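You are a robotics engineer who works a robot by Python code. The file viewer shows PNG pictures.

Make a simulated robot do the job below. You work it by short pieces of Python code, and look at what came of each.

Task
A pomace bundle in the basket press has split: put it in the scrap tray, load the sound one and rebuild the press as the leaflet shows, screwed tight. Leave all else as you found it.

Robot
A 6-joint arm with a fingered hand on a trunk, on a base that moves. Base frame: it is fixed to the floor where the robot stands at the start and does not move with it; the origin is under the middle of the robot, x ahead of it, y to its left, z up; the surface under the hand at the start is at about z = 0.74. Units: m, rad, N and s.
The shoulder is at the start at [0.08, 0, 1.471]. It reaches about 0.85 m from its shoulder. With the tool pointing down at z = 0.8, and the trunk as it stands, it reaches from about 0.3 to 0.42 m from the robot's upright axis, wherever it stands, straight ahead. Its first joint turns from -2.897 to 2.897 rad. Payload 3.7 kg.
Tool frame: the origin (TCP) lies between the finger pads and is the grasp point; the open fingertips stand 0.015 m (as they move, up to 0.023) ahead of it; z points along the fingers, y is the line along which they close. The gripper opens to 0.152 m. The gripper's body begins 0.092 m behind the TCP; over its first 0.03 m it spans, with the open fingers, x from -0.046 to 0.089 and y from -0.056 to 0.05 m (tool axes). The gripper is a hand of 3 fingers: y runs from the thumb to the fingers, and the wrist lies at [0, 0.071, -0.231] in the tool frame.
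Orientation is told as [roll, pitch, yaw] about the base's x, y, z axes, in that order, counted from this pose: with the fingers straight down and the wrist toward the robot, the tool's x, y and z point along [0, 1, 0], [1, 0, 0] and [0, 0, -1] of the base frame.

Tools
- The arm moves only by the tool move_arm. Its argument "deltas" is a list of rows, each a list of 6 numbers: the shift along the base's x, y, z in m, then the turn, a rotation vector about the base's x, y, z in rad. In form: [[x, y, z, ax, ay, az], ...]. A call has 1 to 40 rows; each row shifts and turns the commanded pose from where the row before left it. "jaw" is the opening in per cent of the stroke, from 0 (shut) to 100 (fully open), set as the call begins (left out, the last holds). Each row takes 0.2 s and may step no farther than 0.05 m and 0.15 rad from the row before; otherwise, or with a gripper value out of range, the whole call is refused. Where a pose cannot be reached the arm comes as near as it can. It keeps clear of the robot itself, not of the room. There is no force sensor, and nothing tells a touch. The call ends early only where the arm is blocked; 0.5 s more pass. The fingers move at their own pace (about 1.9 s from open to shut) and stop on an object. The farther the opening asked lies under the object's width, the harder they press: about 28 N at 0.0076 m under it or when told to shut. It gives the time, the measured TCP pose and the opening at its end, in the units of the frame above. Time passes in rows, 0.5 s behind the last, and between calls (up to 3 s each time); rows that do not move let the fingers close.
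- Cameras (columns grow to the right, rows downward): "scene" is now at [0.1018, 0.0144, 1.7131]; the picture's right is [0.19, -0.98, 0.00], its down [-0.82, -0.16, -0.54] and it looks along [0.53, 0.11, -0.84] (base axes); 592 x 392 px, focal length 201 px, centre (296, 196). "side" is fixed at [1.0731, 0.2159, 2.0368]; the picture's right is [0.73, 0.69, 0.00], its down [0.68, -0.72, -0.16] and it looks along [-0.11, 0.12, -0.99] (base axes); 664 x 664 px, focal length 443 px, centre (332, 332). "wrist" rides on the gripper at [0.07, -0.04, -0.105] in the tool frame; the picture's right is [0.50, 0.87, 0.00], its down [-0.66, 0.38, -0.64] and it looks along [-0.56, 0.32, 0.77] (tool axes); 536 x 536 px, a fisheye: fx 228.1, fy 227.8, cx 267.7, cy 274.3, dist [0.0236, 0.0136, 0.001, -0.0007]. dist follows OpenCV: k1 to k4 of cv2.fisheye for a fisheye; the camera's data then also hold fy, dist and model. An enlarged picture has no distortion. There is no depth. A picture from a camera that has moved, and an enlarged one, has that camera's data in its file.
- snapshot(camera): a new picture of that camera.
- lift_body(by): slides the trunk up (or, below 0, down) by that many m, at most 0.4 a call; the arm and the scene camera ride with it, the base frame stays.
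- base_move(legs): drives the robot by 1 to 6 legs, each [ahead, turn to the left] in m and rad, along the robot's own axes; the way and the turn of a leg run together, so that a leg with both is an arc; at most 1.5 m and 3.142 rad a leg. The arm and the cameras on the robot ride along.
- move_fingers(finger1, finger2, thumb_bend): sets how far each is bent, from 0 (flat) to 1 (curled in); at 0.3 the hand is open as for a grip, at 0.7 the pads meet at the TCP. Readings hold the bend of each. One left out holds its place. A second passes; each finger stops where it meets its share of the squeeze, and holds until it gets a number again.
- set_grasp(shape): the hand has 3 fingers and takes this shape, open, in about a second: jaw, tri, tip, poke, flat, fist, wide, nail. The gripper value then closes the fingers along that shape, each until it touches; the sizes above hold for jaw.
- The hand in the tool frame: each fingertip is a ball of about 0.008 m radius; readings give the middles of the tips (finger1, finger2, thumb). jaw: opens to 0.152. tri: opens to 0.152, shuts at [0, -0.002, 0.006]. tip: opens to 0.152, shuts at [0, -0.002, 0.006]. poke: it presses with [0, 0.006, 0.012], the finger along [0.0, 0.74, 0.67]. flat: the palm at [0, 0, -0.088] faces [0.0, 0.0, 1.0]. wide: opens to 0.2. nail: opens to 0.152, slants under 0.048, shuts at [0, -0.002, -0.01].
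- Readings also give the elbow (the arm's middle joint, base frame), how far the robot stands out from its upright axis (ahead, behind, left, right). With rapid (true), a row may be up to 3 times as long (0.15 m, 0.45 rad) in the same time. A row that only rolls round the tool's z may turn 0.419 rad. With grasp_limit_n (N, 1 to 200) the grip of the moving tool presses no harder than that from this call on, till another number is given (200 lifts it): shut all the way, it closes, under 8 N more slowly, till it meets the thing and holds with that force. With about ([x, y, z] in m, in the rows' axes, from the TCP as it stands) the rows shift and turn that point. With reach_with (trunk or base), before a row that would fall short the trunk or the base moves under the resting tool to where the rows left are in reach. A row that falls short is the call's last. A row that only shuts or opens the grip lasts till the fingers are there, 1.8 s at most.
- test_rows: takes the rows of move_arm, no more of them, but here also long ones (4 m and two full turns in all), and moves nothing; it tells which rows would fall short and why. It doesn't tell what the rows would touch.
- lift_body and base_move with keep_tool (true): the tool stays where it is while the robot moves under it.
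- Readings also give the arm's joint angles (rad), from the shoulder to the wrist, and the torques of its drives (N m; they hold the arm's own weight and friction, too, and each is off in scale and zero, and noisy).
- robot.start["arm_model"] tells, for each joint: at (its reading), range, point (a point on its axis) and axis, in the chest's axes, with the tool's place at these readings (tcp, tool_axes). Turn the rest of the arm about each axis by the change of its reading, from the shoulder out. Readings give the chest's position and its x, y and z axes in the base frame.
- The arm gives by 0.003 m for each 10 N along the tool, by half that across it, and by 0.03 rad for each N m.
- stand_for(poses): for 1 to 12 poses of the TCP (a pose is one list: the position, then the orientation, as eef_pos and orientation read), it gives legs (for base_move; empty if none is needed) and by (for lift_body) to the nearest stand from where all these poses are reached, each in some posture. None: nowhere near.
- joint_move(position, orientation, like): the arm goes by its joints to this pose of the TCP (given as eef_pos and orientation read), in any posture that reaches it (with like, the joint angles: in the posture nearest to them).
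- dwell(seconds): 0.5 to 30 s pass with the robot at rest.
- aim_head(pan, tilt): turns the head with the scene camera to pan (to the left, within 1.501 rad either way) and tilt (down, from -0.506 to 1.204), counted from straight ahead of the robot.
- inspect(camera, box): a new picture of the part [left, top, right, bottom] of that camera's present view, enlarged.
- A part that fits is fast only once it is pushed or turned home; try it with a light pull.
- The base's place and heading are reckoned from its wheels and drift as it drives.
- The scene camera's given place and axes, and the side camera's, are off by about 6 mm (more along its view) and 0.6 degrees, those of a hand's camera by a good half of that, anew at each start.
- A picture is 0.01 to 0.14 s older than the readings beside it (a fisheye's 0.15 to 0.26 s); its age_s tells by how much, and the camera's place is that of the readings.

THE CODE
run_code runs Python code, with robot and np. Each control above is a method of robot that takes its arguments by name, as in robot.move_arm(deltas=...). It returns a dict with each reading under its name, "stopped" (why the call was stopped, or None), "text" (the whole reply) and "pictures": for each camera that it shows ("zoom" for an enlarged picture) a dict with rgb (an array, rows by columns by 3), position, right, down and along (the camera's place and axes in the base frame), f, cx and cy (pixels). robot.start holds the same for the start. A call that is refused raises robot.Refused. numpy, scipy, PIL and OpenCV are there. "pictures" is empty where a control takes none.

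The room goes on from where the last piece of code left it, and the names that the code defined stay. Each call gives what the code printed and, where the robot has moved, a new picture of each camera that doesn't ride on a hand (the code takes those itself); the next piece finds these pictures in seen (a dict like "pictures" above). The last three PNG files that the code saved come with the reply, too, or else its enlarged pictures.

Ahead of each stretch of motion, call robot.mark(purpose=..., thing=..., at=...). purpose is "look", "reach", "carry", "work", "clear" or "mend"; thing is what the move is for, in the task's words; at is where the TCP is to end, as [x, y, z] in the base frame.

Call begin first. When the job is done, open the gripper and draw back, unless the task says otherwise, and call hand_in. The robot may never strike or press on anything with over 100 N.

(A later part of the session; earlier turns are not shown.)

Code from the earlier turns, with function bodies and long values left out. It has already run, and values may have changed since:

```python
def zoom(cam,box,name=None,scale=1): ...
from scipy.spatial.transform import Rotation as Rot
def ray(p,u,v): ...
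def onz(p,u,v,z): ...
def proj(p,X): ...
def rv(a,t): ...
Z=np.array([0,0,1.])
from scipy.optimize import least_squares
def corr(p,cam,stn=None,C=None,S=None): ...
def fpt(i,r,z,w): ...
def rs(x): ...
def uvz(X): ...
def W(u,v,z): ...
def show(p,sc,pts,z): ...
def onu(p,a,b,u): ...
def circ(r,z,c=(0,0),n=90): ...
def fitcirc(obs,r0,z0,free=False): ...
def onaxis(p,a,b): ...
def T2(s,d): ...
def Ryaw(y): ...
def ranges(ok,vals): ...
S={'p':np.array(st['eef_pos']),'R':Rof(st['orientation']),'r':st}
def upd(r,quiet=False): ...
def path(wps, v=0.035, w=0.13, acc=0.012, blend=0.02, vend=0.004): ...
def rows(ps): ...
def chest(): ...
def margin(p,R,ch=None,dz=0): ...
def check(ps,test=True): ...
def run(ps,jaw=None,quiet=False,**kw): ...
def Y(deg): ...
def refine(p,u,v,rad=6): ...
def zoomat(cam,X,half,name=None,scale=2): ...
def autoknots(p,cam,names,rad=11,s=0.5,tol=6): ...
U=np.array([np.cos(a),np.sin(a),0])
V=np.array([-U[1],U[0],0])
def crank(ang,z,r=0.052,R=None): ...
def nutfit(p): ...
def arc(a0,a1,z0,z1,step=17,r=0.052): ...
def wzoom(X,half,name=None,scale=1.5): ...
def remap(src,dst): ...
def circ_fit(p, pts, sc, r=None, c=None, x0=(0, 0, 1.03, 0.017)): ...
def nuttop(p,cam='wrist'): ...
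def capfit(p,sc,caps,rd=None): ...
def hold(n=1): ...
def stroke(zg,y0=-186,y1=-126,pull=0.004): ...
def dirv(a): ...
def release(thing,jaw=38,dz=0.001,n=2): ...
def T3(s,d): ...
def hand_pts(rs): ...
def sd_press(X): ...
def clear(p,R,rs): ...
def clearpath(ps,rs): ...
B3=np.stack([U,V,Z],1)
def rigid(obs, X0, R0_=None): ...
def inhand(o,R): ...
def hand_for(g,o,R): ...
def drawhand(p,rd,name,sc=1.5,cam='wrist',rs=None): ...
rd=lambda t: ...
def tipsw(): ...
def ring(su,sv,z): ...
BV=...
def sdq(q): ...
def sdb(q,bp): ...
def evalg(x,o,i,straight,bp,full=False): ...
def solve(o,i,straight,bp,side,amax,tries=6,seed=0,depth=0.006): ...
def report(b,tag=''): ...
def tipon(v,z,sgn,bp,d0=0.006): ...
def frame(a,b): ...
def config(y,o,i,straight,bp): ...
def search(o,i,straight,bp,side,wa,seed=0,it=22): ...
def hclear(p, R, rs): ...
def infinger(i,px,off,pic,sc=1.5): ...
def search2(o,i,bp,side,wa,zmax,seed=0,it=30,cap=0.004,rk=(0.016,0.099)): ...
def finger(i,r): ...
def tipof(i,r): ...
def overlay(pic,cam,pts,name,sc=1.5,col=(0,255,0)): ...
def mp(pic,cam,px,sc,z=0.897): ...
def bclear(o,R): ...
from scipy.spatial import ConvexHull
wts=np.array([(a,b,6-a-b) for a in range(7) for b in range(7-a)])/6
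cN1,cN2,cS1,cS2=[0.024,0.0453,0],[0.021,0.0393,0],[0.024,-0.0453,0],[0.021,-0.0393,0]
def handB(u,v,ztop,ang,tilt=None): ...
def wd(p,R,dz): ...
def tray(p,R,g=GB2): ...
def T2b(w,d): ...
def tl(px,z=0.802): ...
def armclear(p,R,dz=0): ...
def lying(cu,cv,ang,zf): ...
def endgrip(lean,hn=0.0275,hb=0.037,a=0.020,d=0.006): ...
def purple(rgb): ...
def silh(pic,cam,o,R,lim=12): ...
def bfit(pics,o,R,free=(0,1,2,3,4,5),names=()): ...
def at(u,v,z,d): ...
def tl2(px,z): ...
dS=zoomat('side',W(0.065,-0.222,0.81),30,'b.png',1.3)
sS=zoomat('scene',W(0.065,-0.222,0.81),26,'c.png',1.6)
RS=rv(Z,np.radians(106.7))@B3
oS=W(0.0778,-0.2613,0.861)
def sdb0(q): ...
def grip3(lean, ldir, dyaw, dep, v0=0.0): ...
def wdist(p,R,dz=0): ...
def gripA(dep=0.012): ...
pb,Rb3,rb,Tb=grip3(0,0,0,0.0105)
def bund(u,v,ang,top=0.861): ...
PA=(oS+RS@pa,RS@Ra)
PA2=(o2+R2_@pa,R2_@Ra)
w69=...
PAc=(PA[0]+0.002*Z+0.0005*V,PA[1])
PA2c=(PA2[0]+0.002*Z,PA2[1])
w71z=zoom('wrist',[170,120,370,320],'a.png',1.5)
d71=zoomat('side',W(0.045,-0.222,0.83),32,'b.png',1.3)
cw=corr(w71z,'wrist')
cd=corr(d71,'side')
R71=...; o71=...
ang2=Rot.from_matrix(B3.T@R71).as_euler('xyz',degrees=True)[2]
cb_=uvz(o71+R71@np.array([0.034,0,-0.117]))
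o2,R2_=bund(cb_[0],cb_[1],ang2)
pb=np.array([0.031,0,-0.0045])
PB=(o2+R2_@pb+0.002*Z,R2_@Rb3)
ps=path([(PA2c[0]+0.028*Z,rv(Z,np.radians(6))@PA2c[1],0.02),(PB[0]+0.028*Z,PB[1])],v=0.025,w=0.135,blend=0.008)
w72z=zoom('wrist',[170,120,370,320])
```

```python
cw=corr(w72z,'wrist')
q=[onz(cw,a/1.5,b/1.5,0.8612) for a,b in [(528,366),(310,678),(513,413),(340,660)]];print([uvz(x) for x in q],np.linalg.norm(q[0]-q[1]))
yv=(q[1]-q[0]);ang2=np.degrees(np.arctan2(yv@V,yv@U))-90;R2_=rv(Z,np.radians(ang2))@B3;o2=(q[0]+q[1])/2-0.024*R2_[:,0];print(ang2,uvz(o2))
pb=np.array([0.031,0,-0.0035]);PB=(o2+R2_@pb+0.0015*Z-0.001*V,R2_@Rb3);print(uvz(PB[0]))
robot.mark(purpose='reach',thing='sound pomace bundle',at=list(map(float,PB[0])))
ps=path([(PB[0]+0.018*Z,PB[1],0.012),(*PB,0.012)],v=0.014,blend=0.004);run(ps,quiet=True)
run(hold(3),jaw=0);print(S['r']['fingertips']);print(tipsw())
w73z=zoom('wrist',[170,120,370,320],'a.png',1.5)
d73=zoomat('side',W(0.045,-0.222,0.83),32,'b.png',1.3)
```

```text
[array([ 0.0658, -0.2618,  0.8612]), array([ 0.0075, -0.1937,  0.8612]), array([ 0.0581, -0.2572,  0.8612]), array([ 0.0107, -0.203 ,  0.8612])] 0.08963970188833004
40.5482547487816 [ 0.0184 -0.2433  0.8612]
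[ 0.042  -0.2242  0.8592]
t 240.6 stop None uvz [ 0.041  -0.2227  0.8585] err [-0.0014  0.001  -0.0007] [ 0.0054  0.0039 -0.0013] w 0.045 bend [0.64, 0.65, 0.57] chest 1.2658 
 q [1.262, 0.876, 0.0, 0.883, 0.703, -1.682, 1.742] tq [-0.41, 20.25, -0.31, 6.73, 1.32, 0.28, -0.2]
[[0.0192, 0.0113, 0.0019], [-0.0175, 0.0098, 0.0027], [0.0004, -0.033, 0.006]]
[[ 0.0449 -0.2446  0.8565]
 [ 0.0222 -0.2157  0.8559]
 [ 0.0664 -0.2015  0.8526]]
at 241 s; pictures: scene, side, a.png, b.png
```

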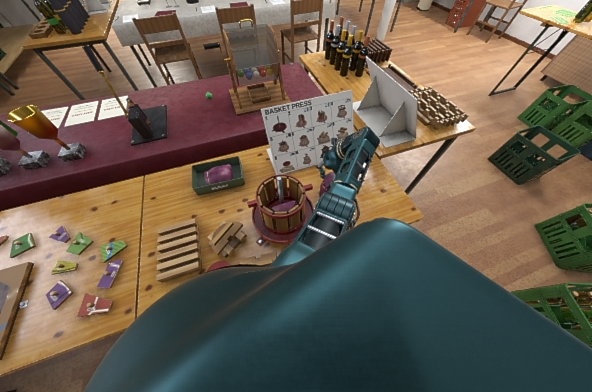

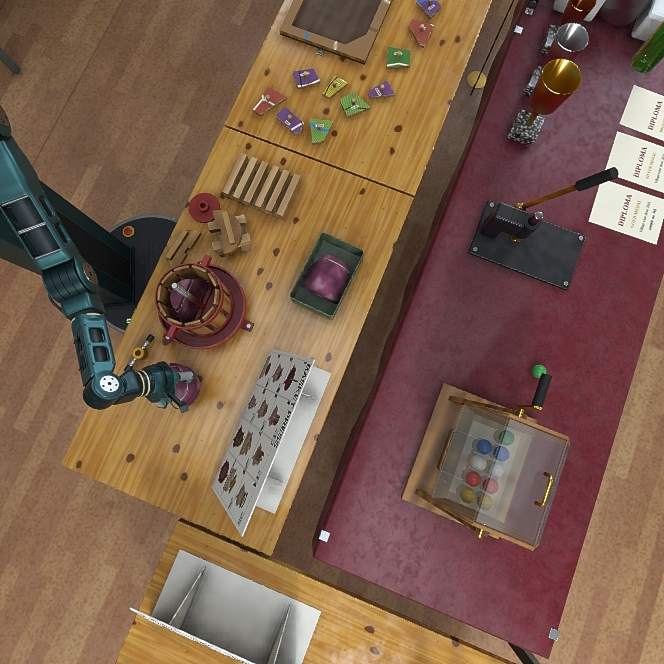

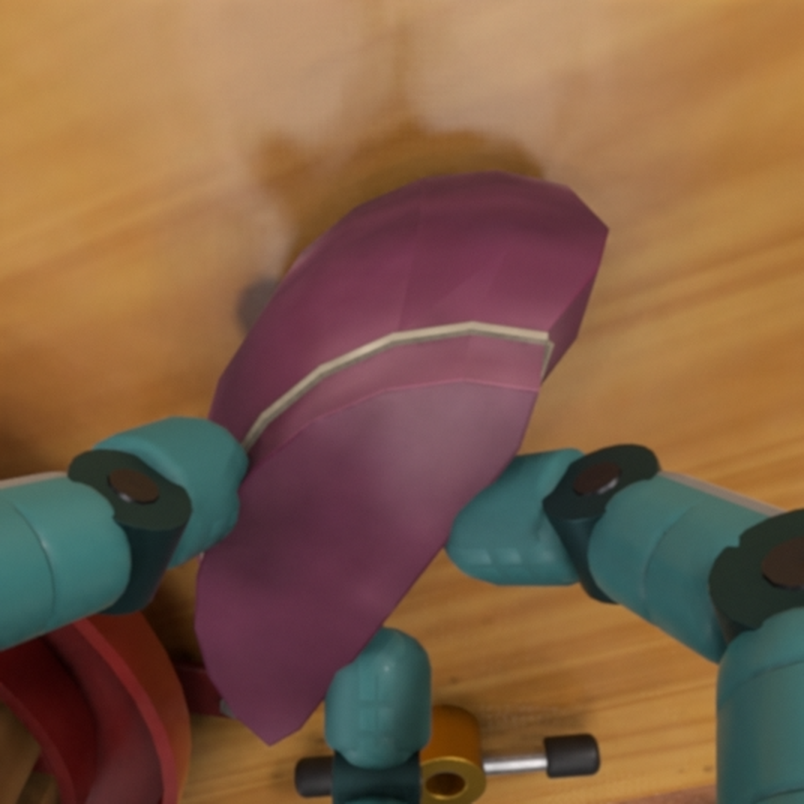

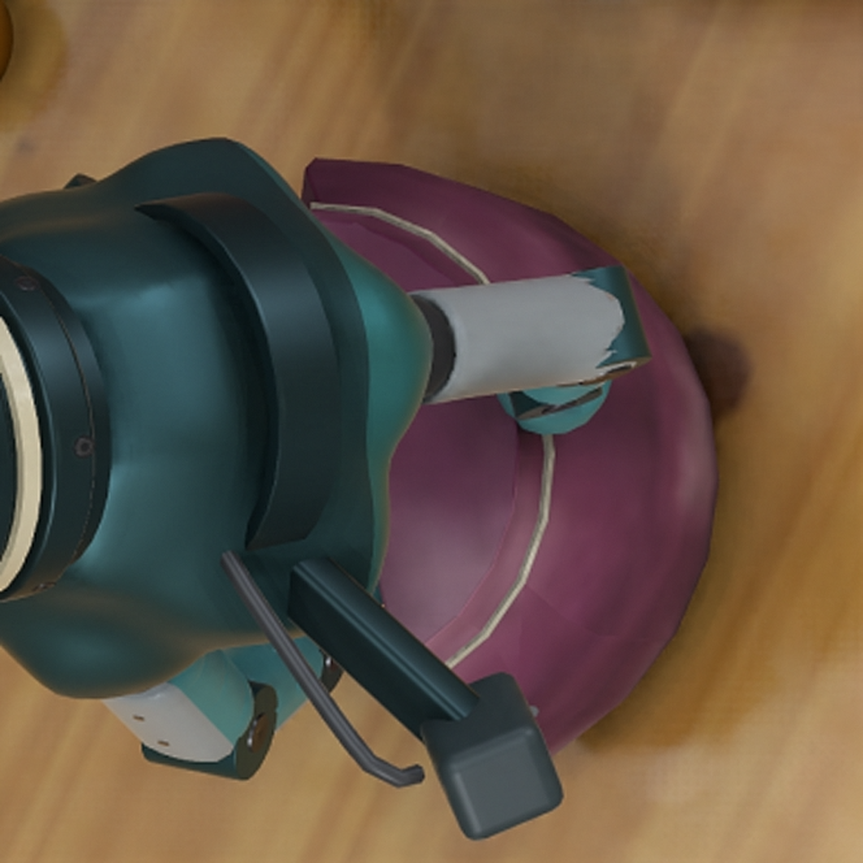

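```python
cw=corr(w73z,'wrist');cd=corr(d73,'side')
o73,R73=rigid([(cw,1.5,cS1,(537,390)),(cw,1.5,cN1,(271,744)),(cw,1.5,cN2,(303,724)),(cw,1.5,[0.0226,-0.0478,-0.0135],(551,337)),(cw,1.5,[0.0166,-0.0602,-0.11],(608,231)),(cd,1.3,[0.0226,0.0478,-0.0135],(311,206))],o2,R2_)
print(uvz(o2));tb=(S['pm']+np.array(S['r']['fingertips'])@S['Rm'].T-o73)@R73;print(tb,sdb0(tb))
q=[onz(cw,a/1.5,b/1.5,0.8612) for a,b in [(537,390),(271,744)]];print([uvz(x) for x in q],np.linalg.norm(q[0]-q[1]))
print(uvz(onz(cw,608/1.5,231/1.5,0.751)),uvz(onz(corr(w72z,'wrist'),578/1.5,231/1.5,0.751)))
```

```text
origin [ 0.0241 -0.2393  0.8657] euler uvz [-0.7591 11.4081 39.6371] res mm 3.0
[ 0.0184 -0.2433  0.8612]
[[ 0.0142 -0.0173 -0.0068]
 [ 0.0153  0.0194 -0.0067]
 [ 0.0582  0.0021 -0.0016]] [0.0051 0.0041 0.0027]
[array([ 0.0703, -0.2593,  0.8612]), array([ 0.0118, -0.1888,  0.8612])] 0.09159523628097804
[ 0.0578 -0.2912  0.751 ] [ 0.0564 -0.2893  0.751 ]
at 241 s; pictures: none, as the robot has not moved
```

```python
robot.mark(purpose='carry',thing='sound pomace bundle',at=list(map(float,W(0.026,0,0.935))))
run(path([(PB[0]+0.018*Z,PB[1],0.008)],v=0.008,blend=0));print(S['r']['fingertips']);print(tipsw())
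w74z=zoom('wrist',[170,120,370,320],'a.png',1.5)
d74=zoomat('side',W(0.045,-0.222,0.83),32,'b.png',1.3)
s74=zoomat('scene',W(0.045,-0.222,0.81),26,'c.png',1.6)
```

```text
t 241.7 stop None uvz [ 0.0438 -0.2234  0.8761] err [ 0.0014  0.0013 -0.0011] [ 0.0054  0.0039 -0.0013] w 0.0443 bend [0.64, 0.64, 0.57] chest 1.2645 
 q [1.26, 0.885, 0.0, 0.935, 0.71, -1.728, 1.782] tq [0.77, 23.39, -0.11, 7.73, 1.32, 0.06, -0.21]
[[0.0193, 0.0109, 0.0028], [-0.0175, 0.0098, 0.0027], [0.0004, -0.033, 0.006]]
[[ 0.048  -0.2452  0.8732]
 [ 0.0249 -0.2165  0.8735]
 [ 0.0691 -0.2023  0.8702]]
at 242 s; pictures: scene, side, a.png, b.png, c.png
```

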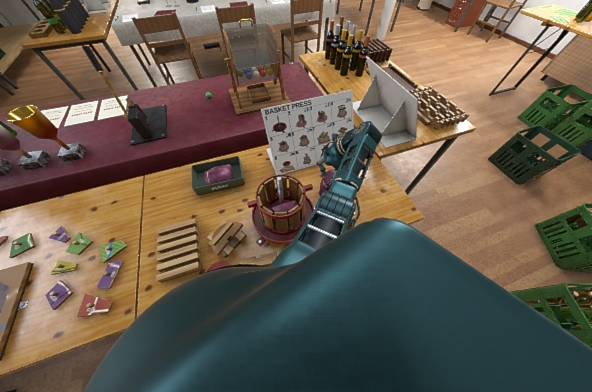

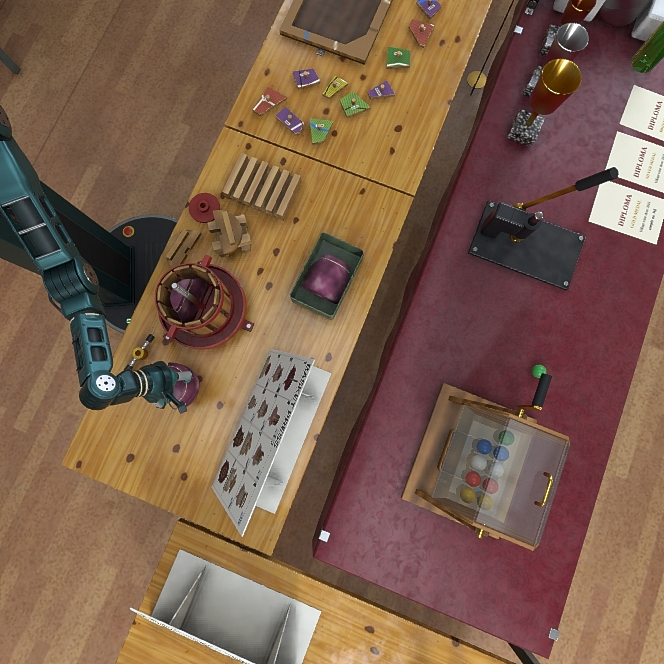

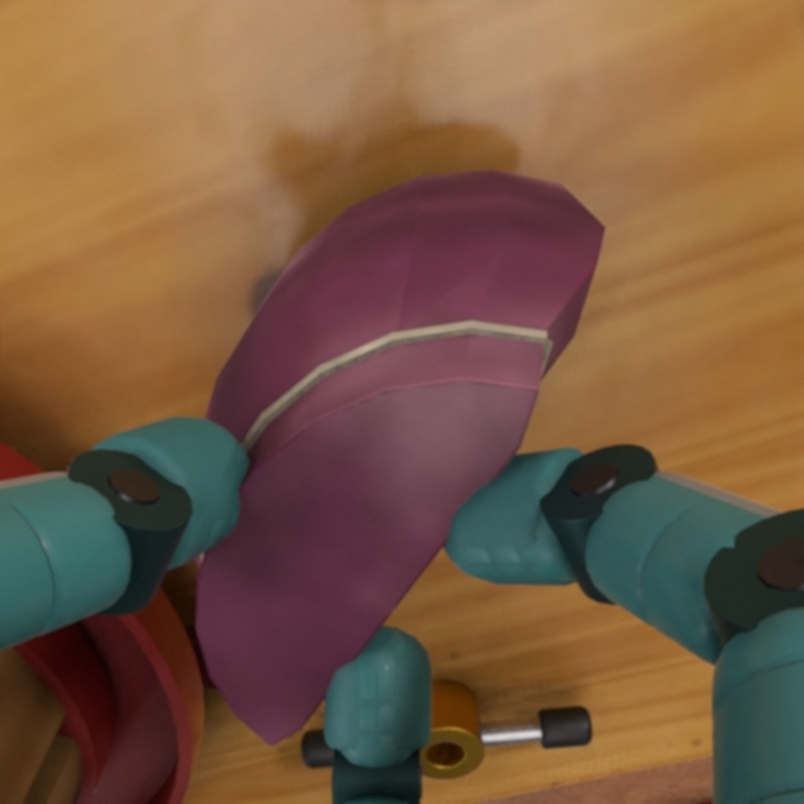

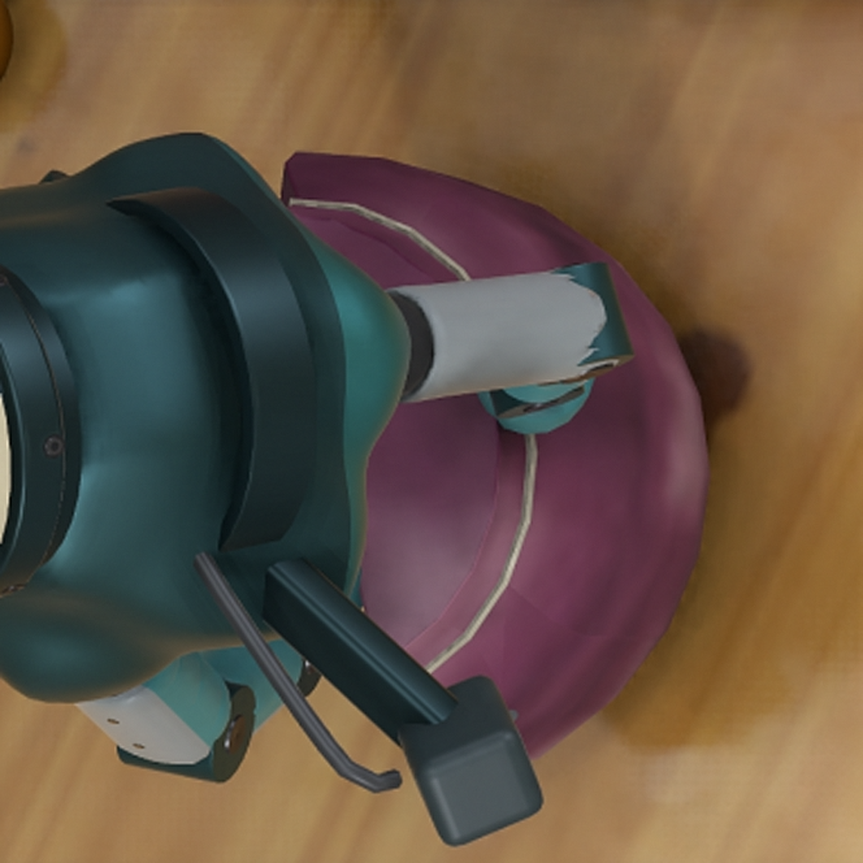

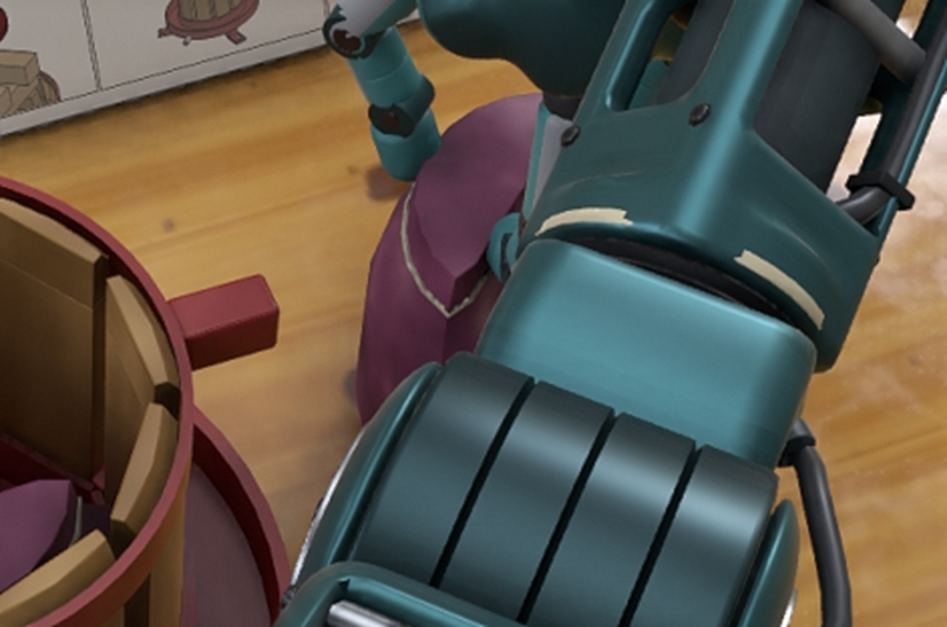

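```python
def tribody(obs):
    A=np.zeros((3,3));b=np.zeros(3);rs=[]
    for pic,sc,px,o,R in obs:
        c,d=ray(pic,px[0]/sc,px[1]/sc);c=R.T@(c-o);d=R.T@d;M=np.eye(3)-np.outer(d,d);A+=M;b+=M@c;rs.append((c,M))
    X=np.linalg.solve(A,b);return X,[round(float(np.linalg.norm(M@(X-c))),4) for c,M in rs]
c72=corr(w72z,'wrist');cdS=corr(dS,'side');csS=corr(sS,'scene')
mBS=tribody([(c72,1.5,(578,231),o2,R2_),(cdS,1.3,(826,583),oS,RS)]);mTS=tribody([(c72,1.5,(535,321),o2,R2_),(cdS,1.3,(623,537),oS,RS)])
mTN=tribody([(csS,1.6,(647,307),oS,RS),(cdS,1.3,(98,492),oS,RS)]);mSN=tribody([(csS,1.6,(669,356),oS,RS),(cdS,1.3,(77,516),oS,RS)]);print(mBS,mTS,mTN,mSN,sep='\n')
cw=corr(w74z,'wrist');cd=corr(d74,'side');cs=corr(s74,'scene')
o74,R74=rigid([(cw,1.5,cS1,(537,389)),(cw,1.5,cN1,(272,744)),(cw,1.5,mTS[0],(550,335)),(cw,1.5,mBS[0],(604,228)),(cd,1.3,mTN[0],(290,201)),(cs,1.6,cN1,(455,279)),(cs,1.6,mTN[0],(449,316))],o2+0.018*Z,R2_)
print((rv(Z,np.radians(-40))@B3.T@R74).round(3))
GS=inhand(o74,R74);tb=(S['pm']+np.array(S['r']['fingertips'])@S['Rm'].T-o74)@R74;print(tb,sdb0(tb))
overlay(w74z,'wrist',o74+BV@R74.T,'a.png',1.5);overlay(d74,'side',o74+BV@R74.T,'b.png',1.3)
```

```text
(array([ 0.0147, -0.0673, -0.0698]), [0.0065, 0.0065])
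(array([ 0.0243, -0.0497, -0.0108]), [0.0002, 0.0002])
(array([ 0.0233,  0.0502, -0.0129]), [0.0005, 0.0005])
(array([ 0.0184,  0.06  , -0.0304]), [0.0004, 0.0004])
origin [ 0.025  -0.2396  0.8818] euler uvz [ 3.9867  5.8276 40.0142] res mm 4.0
[[ 0.995  0.007  0.101]
 [ 0.     0.998 -0.069]
 [-0.102  0.069  0.992]]
[[ 0.0148 -0.0195 -0.0059]
 [ 0.0155  0.0172 -0.008 ]
 [ 0.0586 -0.0002 -0.0057]] [0.0048 0.0035 0.0023]
at 242 s; pictures: a.png, b.png
```

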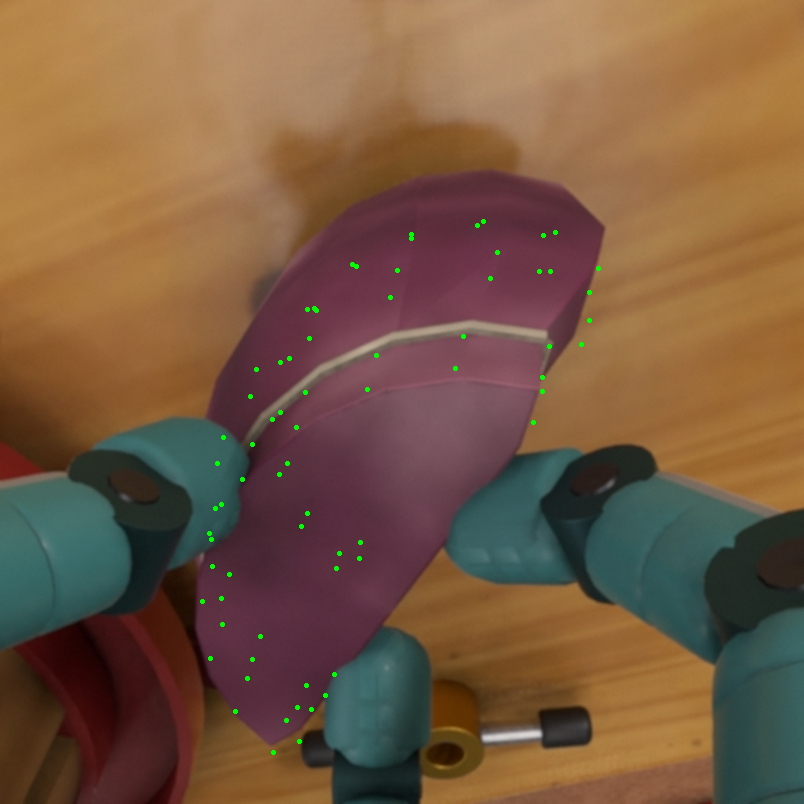

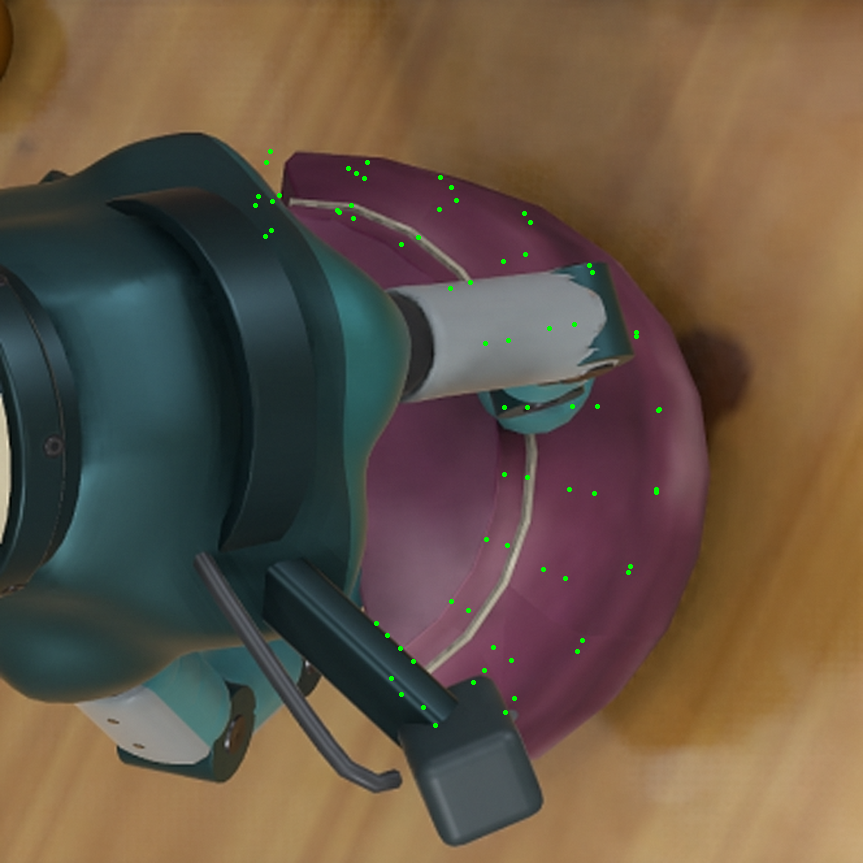

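```python
base=BV[(np.abs(BV[:,2])<1e-6)][:,:2];X0=0.0385
def shape(y):
    lv=[(0,1,1,0),(-0.012,1.09,1.10,0),(-0.031,y[0],y[1],0),(y[6],y[2],y[3],y[7]),(-0.110,y[4],y[5],y[8]),(-0.117,y[4]*0.94,y[5]*0.96,y[8])]
    return np.vstack([np.c_[X0+dx+(base[:,0]-X0)*sx,base[:,1]*sy,np.full(12,z)] for z,sx,sy,dx in lv])
ups=[(w72z,'wrist',o2,R2_),(dS,'side',oS,RS),(sS,'scene',oS,RS),(w69,'wrist',oS,RS)]
DS=[(*silh(p,c,o,R),o,R) for p,c,o,R in ups[:3]]
def fsh(y):
    Vs=shape(y);out=[]
    for c,P,o,R in DS:
        eq=ConvexHull(proj(c,o+Vs@R.T)).equations;out.append((P@eq[:,:2].T+eq[:,2]).max(1)/c['f']*np.linalg.norm(o-c['position'])*1000)
    return np.concatenate(out+[[(y[6]+0.05)*100,y[7]*300,y[8]*300]])
s=least_squares(fsh,[1.4,1.3,1.55,1.36,1.55,1.36,-0.05,0,0],x_scale=[1]*6+[.05,.03,.03],loss='soft_l1');print(s.x.round(4),np.median(np.abs(s.fun)),[len(d[1]) for d in DS])
BV2=shape(s.x);print(BV2[:,0].min(),BV2[:,0].max(),BV2[:,1].max(),np.hypot(BV2[:,0],BV2[:,1]).max())
DF=[silh(w74z,'wrist',o2+0.018*Z,R2_),silh(d74,'side',o2+0.018*Z,R2_)]
obs=[(cw,1.5,cS1,(537,389)),(cw,1.5,cN1,(272,744)),(cw,1.5,mTS[0],(550,335)),(cd,1.3,mTN[0],(290,201)),(cs,1.6,cN1,(455,279)),(cs,1.6,mTN[0],(449,316))]
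def posefit(DF,obs,o,R):
    def f(x):
        Rn=R@Rot.from_rotvec(x[3:]).as_matrix();on=o+x[:3];out=[]
        for c,P in DF:
            eq=ConvexHull(proj(c,on+BV2@Rn.T)).equations;out.append(0.4*(P@eq[:,:2].T+eq[:,2]).max(1)/c['f']*np.linalg.norm(o-c['position'])*1000)
        out+=[(proj(p,on+Rn@np.array(m))[0]-np.array(uv)/sc)/p['f']*np.linalg.norm(on-p['position'])*1000 for p,sc,m,uv in obs]
        return np.concatenate(out)
    s=least_squares(f,np.zeros(6),x_scale=[.01]*3+[.1]*3,loss='soft_l1');print('shift',B3.T@s.x[:3],'rot deg',np.degrees(s.x[3:]),'res',np.median(np.abs(s.fun)).round(2),np.abs(s.fun[-2*len(obs):]).max().round(1))
    return o+s.x[:3],R@Rot.from_rotvec(s.x[3:]).as_matrix()
o74,R74=posefit(DF,obs,o2+0.018*Z,R2_);GS=inhand(o74,R74)
tb=(S['pm']+np.array(S['r']['fingertips'])@S['Rm'].T-o74)@R74;print(tb)
overlay(w74z,'wrist',o74+BV2@R74.T,'a.png',1.5);overlay(d74,'side',o74+BV2@R74.T,'b.png',1.3);overlay(sS,'scene',oS+BV2@RS.T,'c.png',1.6)
```

```text
[ 1.296   1.2824  1.5729  1.438   1.5112  1.352  -0.0482  0.0017  0.0008] 0.5675412818368007 [177, 158, 198]
0.012701819569346639 0.06618038214753863 0.06513973074027306 0.06742891744599495
shift [0.0084 0.0042 0.0032] rot deg [-0.452   2.6656  0.6077] res 0.24 2.8
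[[ 0.0124 -0.0184 -0.0088]
 [ 0.0139  0.0184 -0.0082]
 [ 0.0566  0.     -0.0096]]
at 242 s; pictures: a.png, b.png, c.png
```

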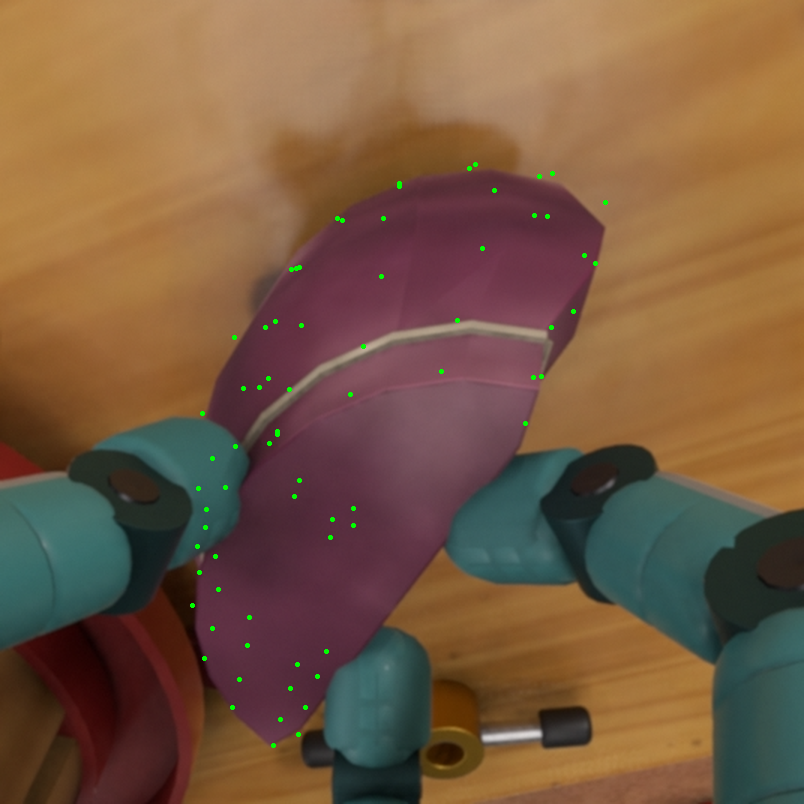

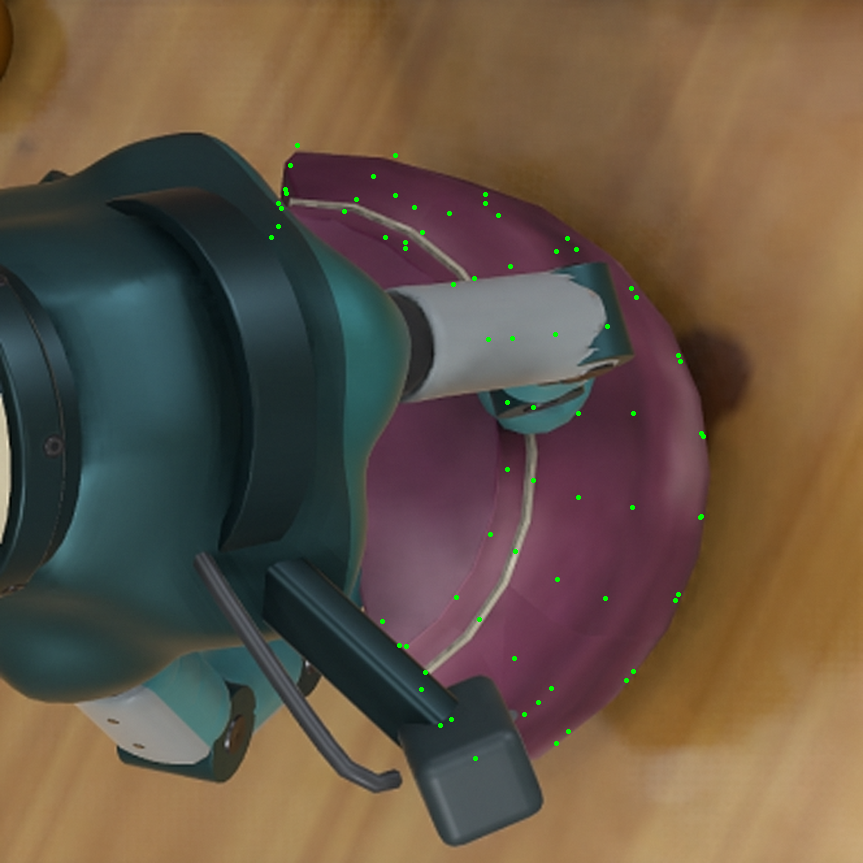

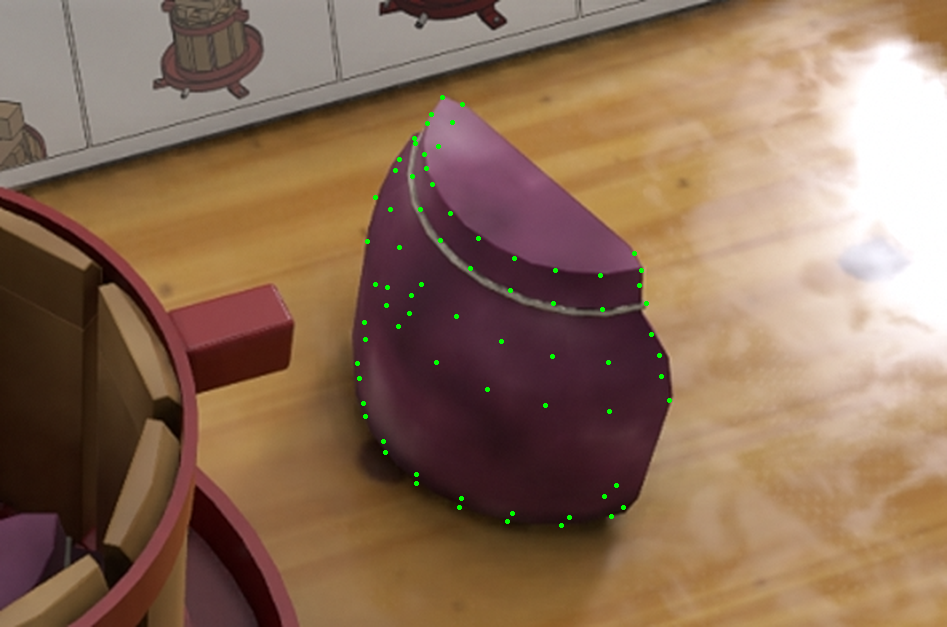

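```python
H2_=ConvexHull(BV2);BVD=np.vstack([wts@BV2[s] for s in H2_.simplices])
def handS(u,v,top,ang=0,ty=0): return hand_for(GS,W(u,v,top),rv(Z,np.radians(ang))@rv(V,np.radians(ty))@B3)
r=robot.lift_body(by=0.2);S['p']=S['p']+[0,0,0.2];upd(r);print(r['fingertips'])
ps=path([handS(0.03,-0.12,1.072,14),handS(0.014,-0.03,1.068,2),(*handS(0.001,0,1.058),0.012)],v=0.026,w=0.1,blend=0.025,acc=0.005);check(ps,False)
cl=np.array([bclear(p+R@GS[0],R@GS[1])[0] for p,R in ps]);print(cl.min(0),cl[:,0])
print([round(margin(*handS(0,0,z))[1],2) for z in (1.04,1.0,0.96,0.935)])
if min(margin(*a)[1] for a in ps)>0.04 and cl.min()>0.004 and abs(r['fingertips'][2][1]+0.033)<0.002:
    run(ps);print(S['r']['fingertips'])
    w75z=zoom('wrist',[170,120,370,320],'a.png',1.5)
    d75=zoomat('side',W(0.02,0,0.98),45,'b.png',1.3)
    s75=zoomat('scene',W(0.02,0,0.98),30,'c.png',1.6)
```

```text
t 244.8 stop None uvz [ 0.0432 -0.2253  1.0746] err [ 0.0016 -0.0006 -0.0026] [ 0.0054  0.0039 -0.0013] w 0.0449 bend [0.64, 0.64, 0.57] chest 1.4638 
 q [1.262, 0.885, 0.0, 0.937, 0.71, -1.73, 1.782] tq [0.91, 23.98, -0.22, 8.32, 1.36, 0.02, -0.14]
[[0.0193, 0.0109, 0.0028], [-0.0175, 0.0098, 0.0027], [0.0004, -0.033, 0.006]]
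14 rows; margins [0.27 0.28 0.3  0.34 0.37 0.41 0.44 0.39 0.3  0.24 0.2  0.16 0.14 0.12]
[0.0057 0.0149 0.0223 0.0453] [0.1608 0.1481 0.1313 0.1087 0.0839 0.0615 0.0409 0.0247 0.0179 0.0173 0.0164 0.0122 0.0091 0.0057]
[np.float64(0.14), np.float64(0.18), np.float64(0.22), np.float64(0.24)]
t 248.1 stop None uvz [0.0252 0.0026 1.0515] err [ 0.0001  0.002  -0.0013] [ 0.0037  0.0009 -0.0023] w 0.0454 bend [0.64, 0.64, 0.57] chest 1.4644 
 q [0.817, 0.279, 0.0, 1.955, 0.248, -1.518, 2.882] tq [0.9, 15.25, -0.04, 8.26, 0.49, 0.82, -0.17]
[[0.0193, 0.0109, 0.0028], [-0.0175, 0.0098, 0.0027], [0.0004, -0.033, 0.006]]
at 248 s; pictures: scene, side, a.png, b.png, c.png
```

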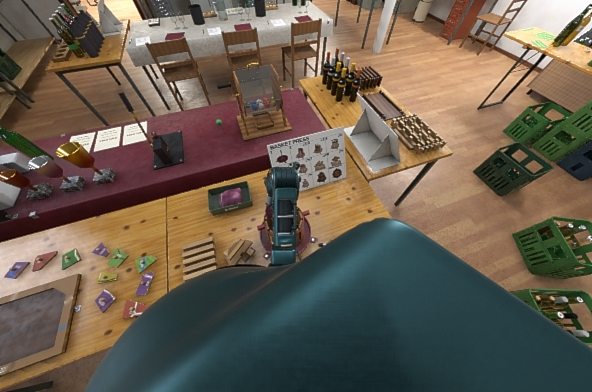

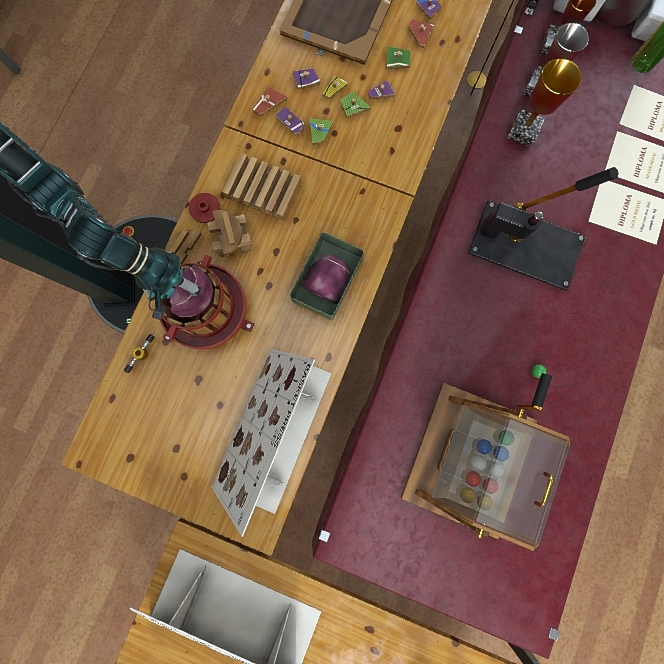

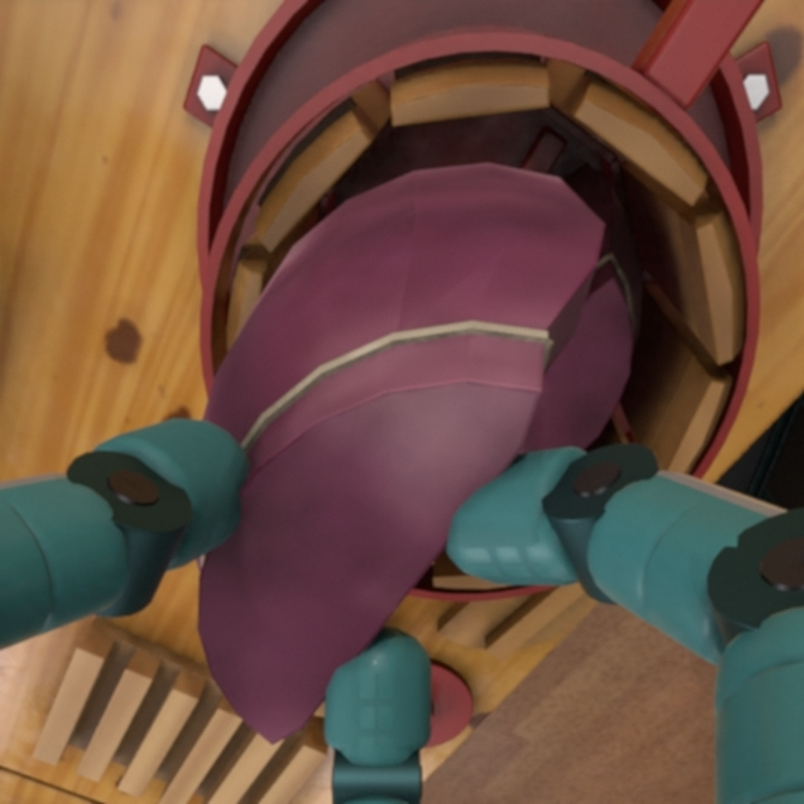

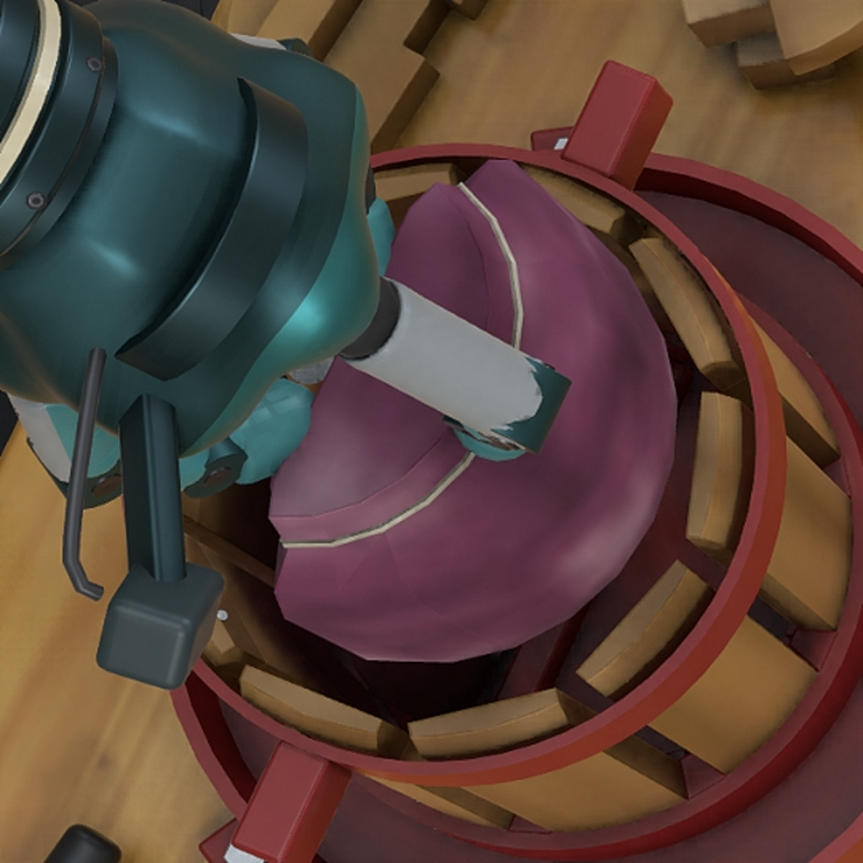

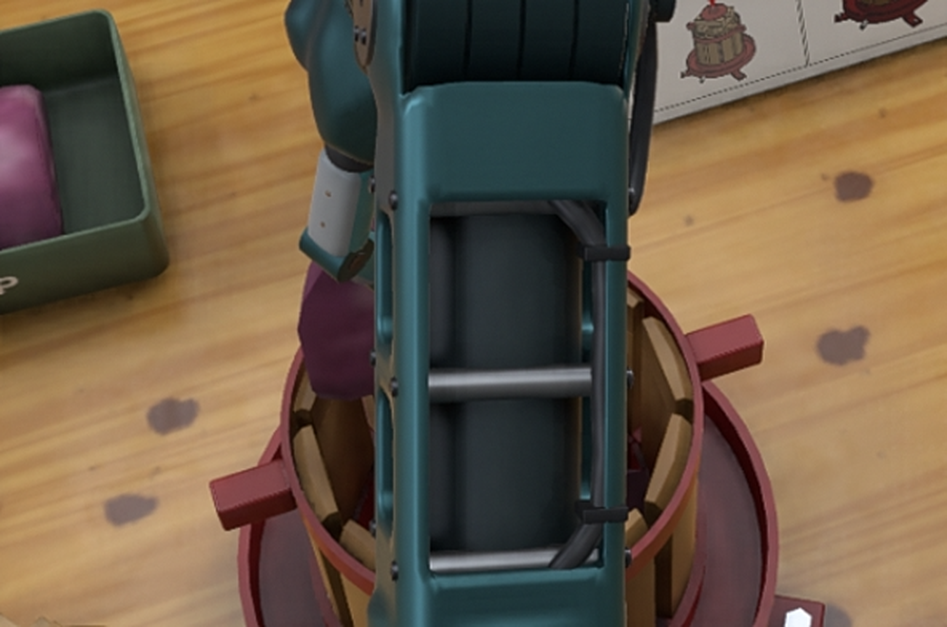

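```python
o75=S['pm']+S['Rm']@GS[0];R75=S['Rm']@GS[1];print(uvz(o75),Rot.from_matrix(B3.T@R75).as_euler('xyz',degrees=True))
cw=corr(w75z,'wrist');cd=corr(d75,'side')
DF=[silh(w75z,'wrist',o75,R75),silh(d75,'side',o75,R75)]
obs=[(cw,1.5,cS1,(541,390)),(cw,1.5,cN1,(274,743)),(cw,1.5,mTS[0],(551,337)),(cd,1.3,mTN[0],(459,183)),(cd,1.3,mTS[0],(281,545)),(cd,1.3,cS1,(270,516)),(cd,1.3,cN1,(437,183))]
o75,R75=posefit(DF,obs,o75,R75);print(uvz(o75),Rot.from_matrix(B3.T@R75).as_euler('xyz',degrees=True),uvz(o75+R75@[0.038,0,-0.117]))
overlay(d75,'side',o75+BV2@R75.T,'b.png',1.3)
GSc=(S['R'].T@(o75-S['p']),S['R'].T@R75)   # relative to the commanded pose
for top in (0.945,0.94,0.935,0.93):
  for ty in (0,2):
    P=hand_for(GSc,W(ty*0.001,0,top),rv(V,np.radians(ty))@B3);print(top,ty,uvz(P[0]),hclear(*P,[0.022,0.02,0.033]).min(1).round(4),hclear(*P,[0.028,0.028,0.036]).min(1).round(4),(P[1].T@(W(0,0,1.019)-P[0])).round(4),bclear(P[0]+P[1]@GSc[0],P[1]@GSc[1])[0][:2])
```

```text
[0.0019 0.0019 1.0567] [ 0.2168 -0.0331 -0.1311]
shift [-0.0015  0.0014 -0.003 ] rot deg [ 0.3347 -3.7418 -2.6106] res 0.33 2.1
[0.0004 0.0033 1.0537] [ 0.6389 -3.756  -2.7705] [0.046  0.0024 0.9394]
0.945 0 [ 0.0239 -0.0014  0.9426] [0.0088 0.0044 0.0119 0.0123] [0.0122 0.0081 0.0093 0.0123] [-0.0027  0.0251 -0.076 ] [0.0047 0.0057]
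0.945 2 [ 0.0258 -0.0014  0.9417] [0.0098 0.0056 0.0097 0.0126] [0.0129 0.0088 0.007  0.0126] [-0.0028  0.0297 -0.0758] [0.003  0.0055]
0.94 0 [ 0.0239 -0.0014  0.9376] [0.0088 0.0044 0.0099 0.0073] [0.0122 0.0081 0.0074 0.0073] [-0.0027  0.0252 -0.081 ] [0.0047 0.0057]
0.94 2 [ 0.0258 -0.0014  0.9367] [0.0098 0.0056 0.0074 0.0077] [0.0129 0.0088 0.0048 0.0077] [-0.0029  0.0299 -0.0808] [0.003  0.0055]
0.935 0 [ 0.0239 -0.0014  0.9326] [0.0088 0.0044 0.0079 0.0023] [0.0122 0.0081 0.0056 0.0023] [-0.0027  0.0253 -0.086 ] [0.0047 0.0057]
0.935 2 [ 0.0258 -0.0014  0.9317] [0.0098 0.0056 0.0052 0.0029] [0.0129 0.0088 0.0028 0.0029] [-0.0029  0.0302 -0.0858] [0.003  0.0055]
0.93 0 [ 0.0239 -0.0014  0.9276] [ 0.0088  0.0044  0.0061 -0.0027] [ 0.0122  0.0081  0.0034 -0.0027] [-0.0028  0.0254 -0.091 ] [0.0047 0.0057]
0.93 2 [ 0.0258 -0.0014  0.9267] [ 0.0098  0.0056  0.0031 -0.0021] [ 0.0129  0.0088  0.0009 -0.0021] [-0.0029  0.0305 -0.0908] [0.003  0.0055]
at 248 s; pictures: b.png
```

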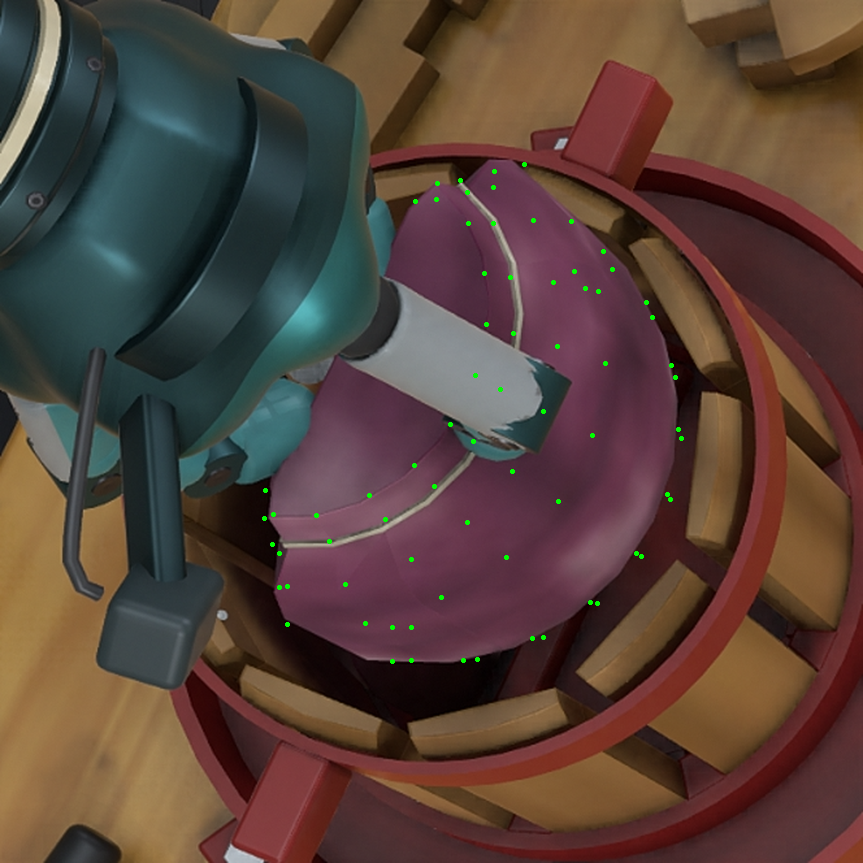

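```python
Rm_=B3@Rot.from_euler('xyz',[0.4,-2.3,-1.6],degrees=True).as_matrix();om=W(0.001,0.0025,1.0555)
GSc=(S['R'].T@(om-S['p']),S['R'].T@Rm_)
def hs(top,u=0.0): return hand_for(GSc,W(u,0,top),B3)
ps=path([(*hs(1.048),0.006),(*hs(1.03),0.009),(*hs(0.965),0.016)],v=0.016,blend=0.004,acc=0.005);check(ps,False)
run(ps[:6]);
if np.linalg.norm(S['pm']-S['p'])<0.004 and (S['pm']-S['p'])[2]<0.001: run(ps[6:])
print(S['r']['fingertips'])
w76z=zoom('wrist',[170,120,400,350],'a.png',1.5)
d76=zoomat('side',W(0.02,0,0.94),42,'b.png',1.3)
```

```text
9 rows; margins [0.15 0.16 0.17 0.17 0.19 0.2  0.21 0.23 0.23]
t 249.8 stop None uvz [0.0244 0.0013 0.9943] err [ 0.0001  0.0027 -0.0002] [ 0.0061 -0.0037 -0.0034] w 0.0454 bend [0.64, 0.64, 0.57] chest 1.4644 
 q [0.815, 0.234, 0.0, 1.791, 0.253, -1.356, 2.806] tq [1.01, 14.06, 0.0, 9.92, 0.41, 0.76, -0.1]
t 250.9 stop None uvz [0.0247 0.0012 0.9613] err [ 0.0004  0.0027 -0.0001] [ 0.0061 -0.0037 -0.0034] w 0.0454 bend [0.64, 0.64, 0.57] chest 1.4644 
 q [0.813, 0.209, 0.0, 1.696, 0.262, -1.241, 2.777] tq [0.98, 13.58, 0.28, 9.59, 0.47, 0.92, -0.21]
[[0.0193, 0.0109, 0.0028], [-0.0184, 0.011, 0.0023], [0.0004, -0.033, 0.006]]
at 251 s; pictures: scene, side, a.png, b.png
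```

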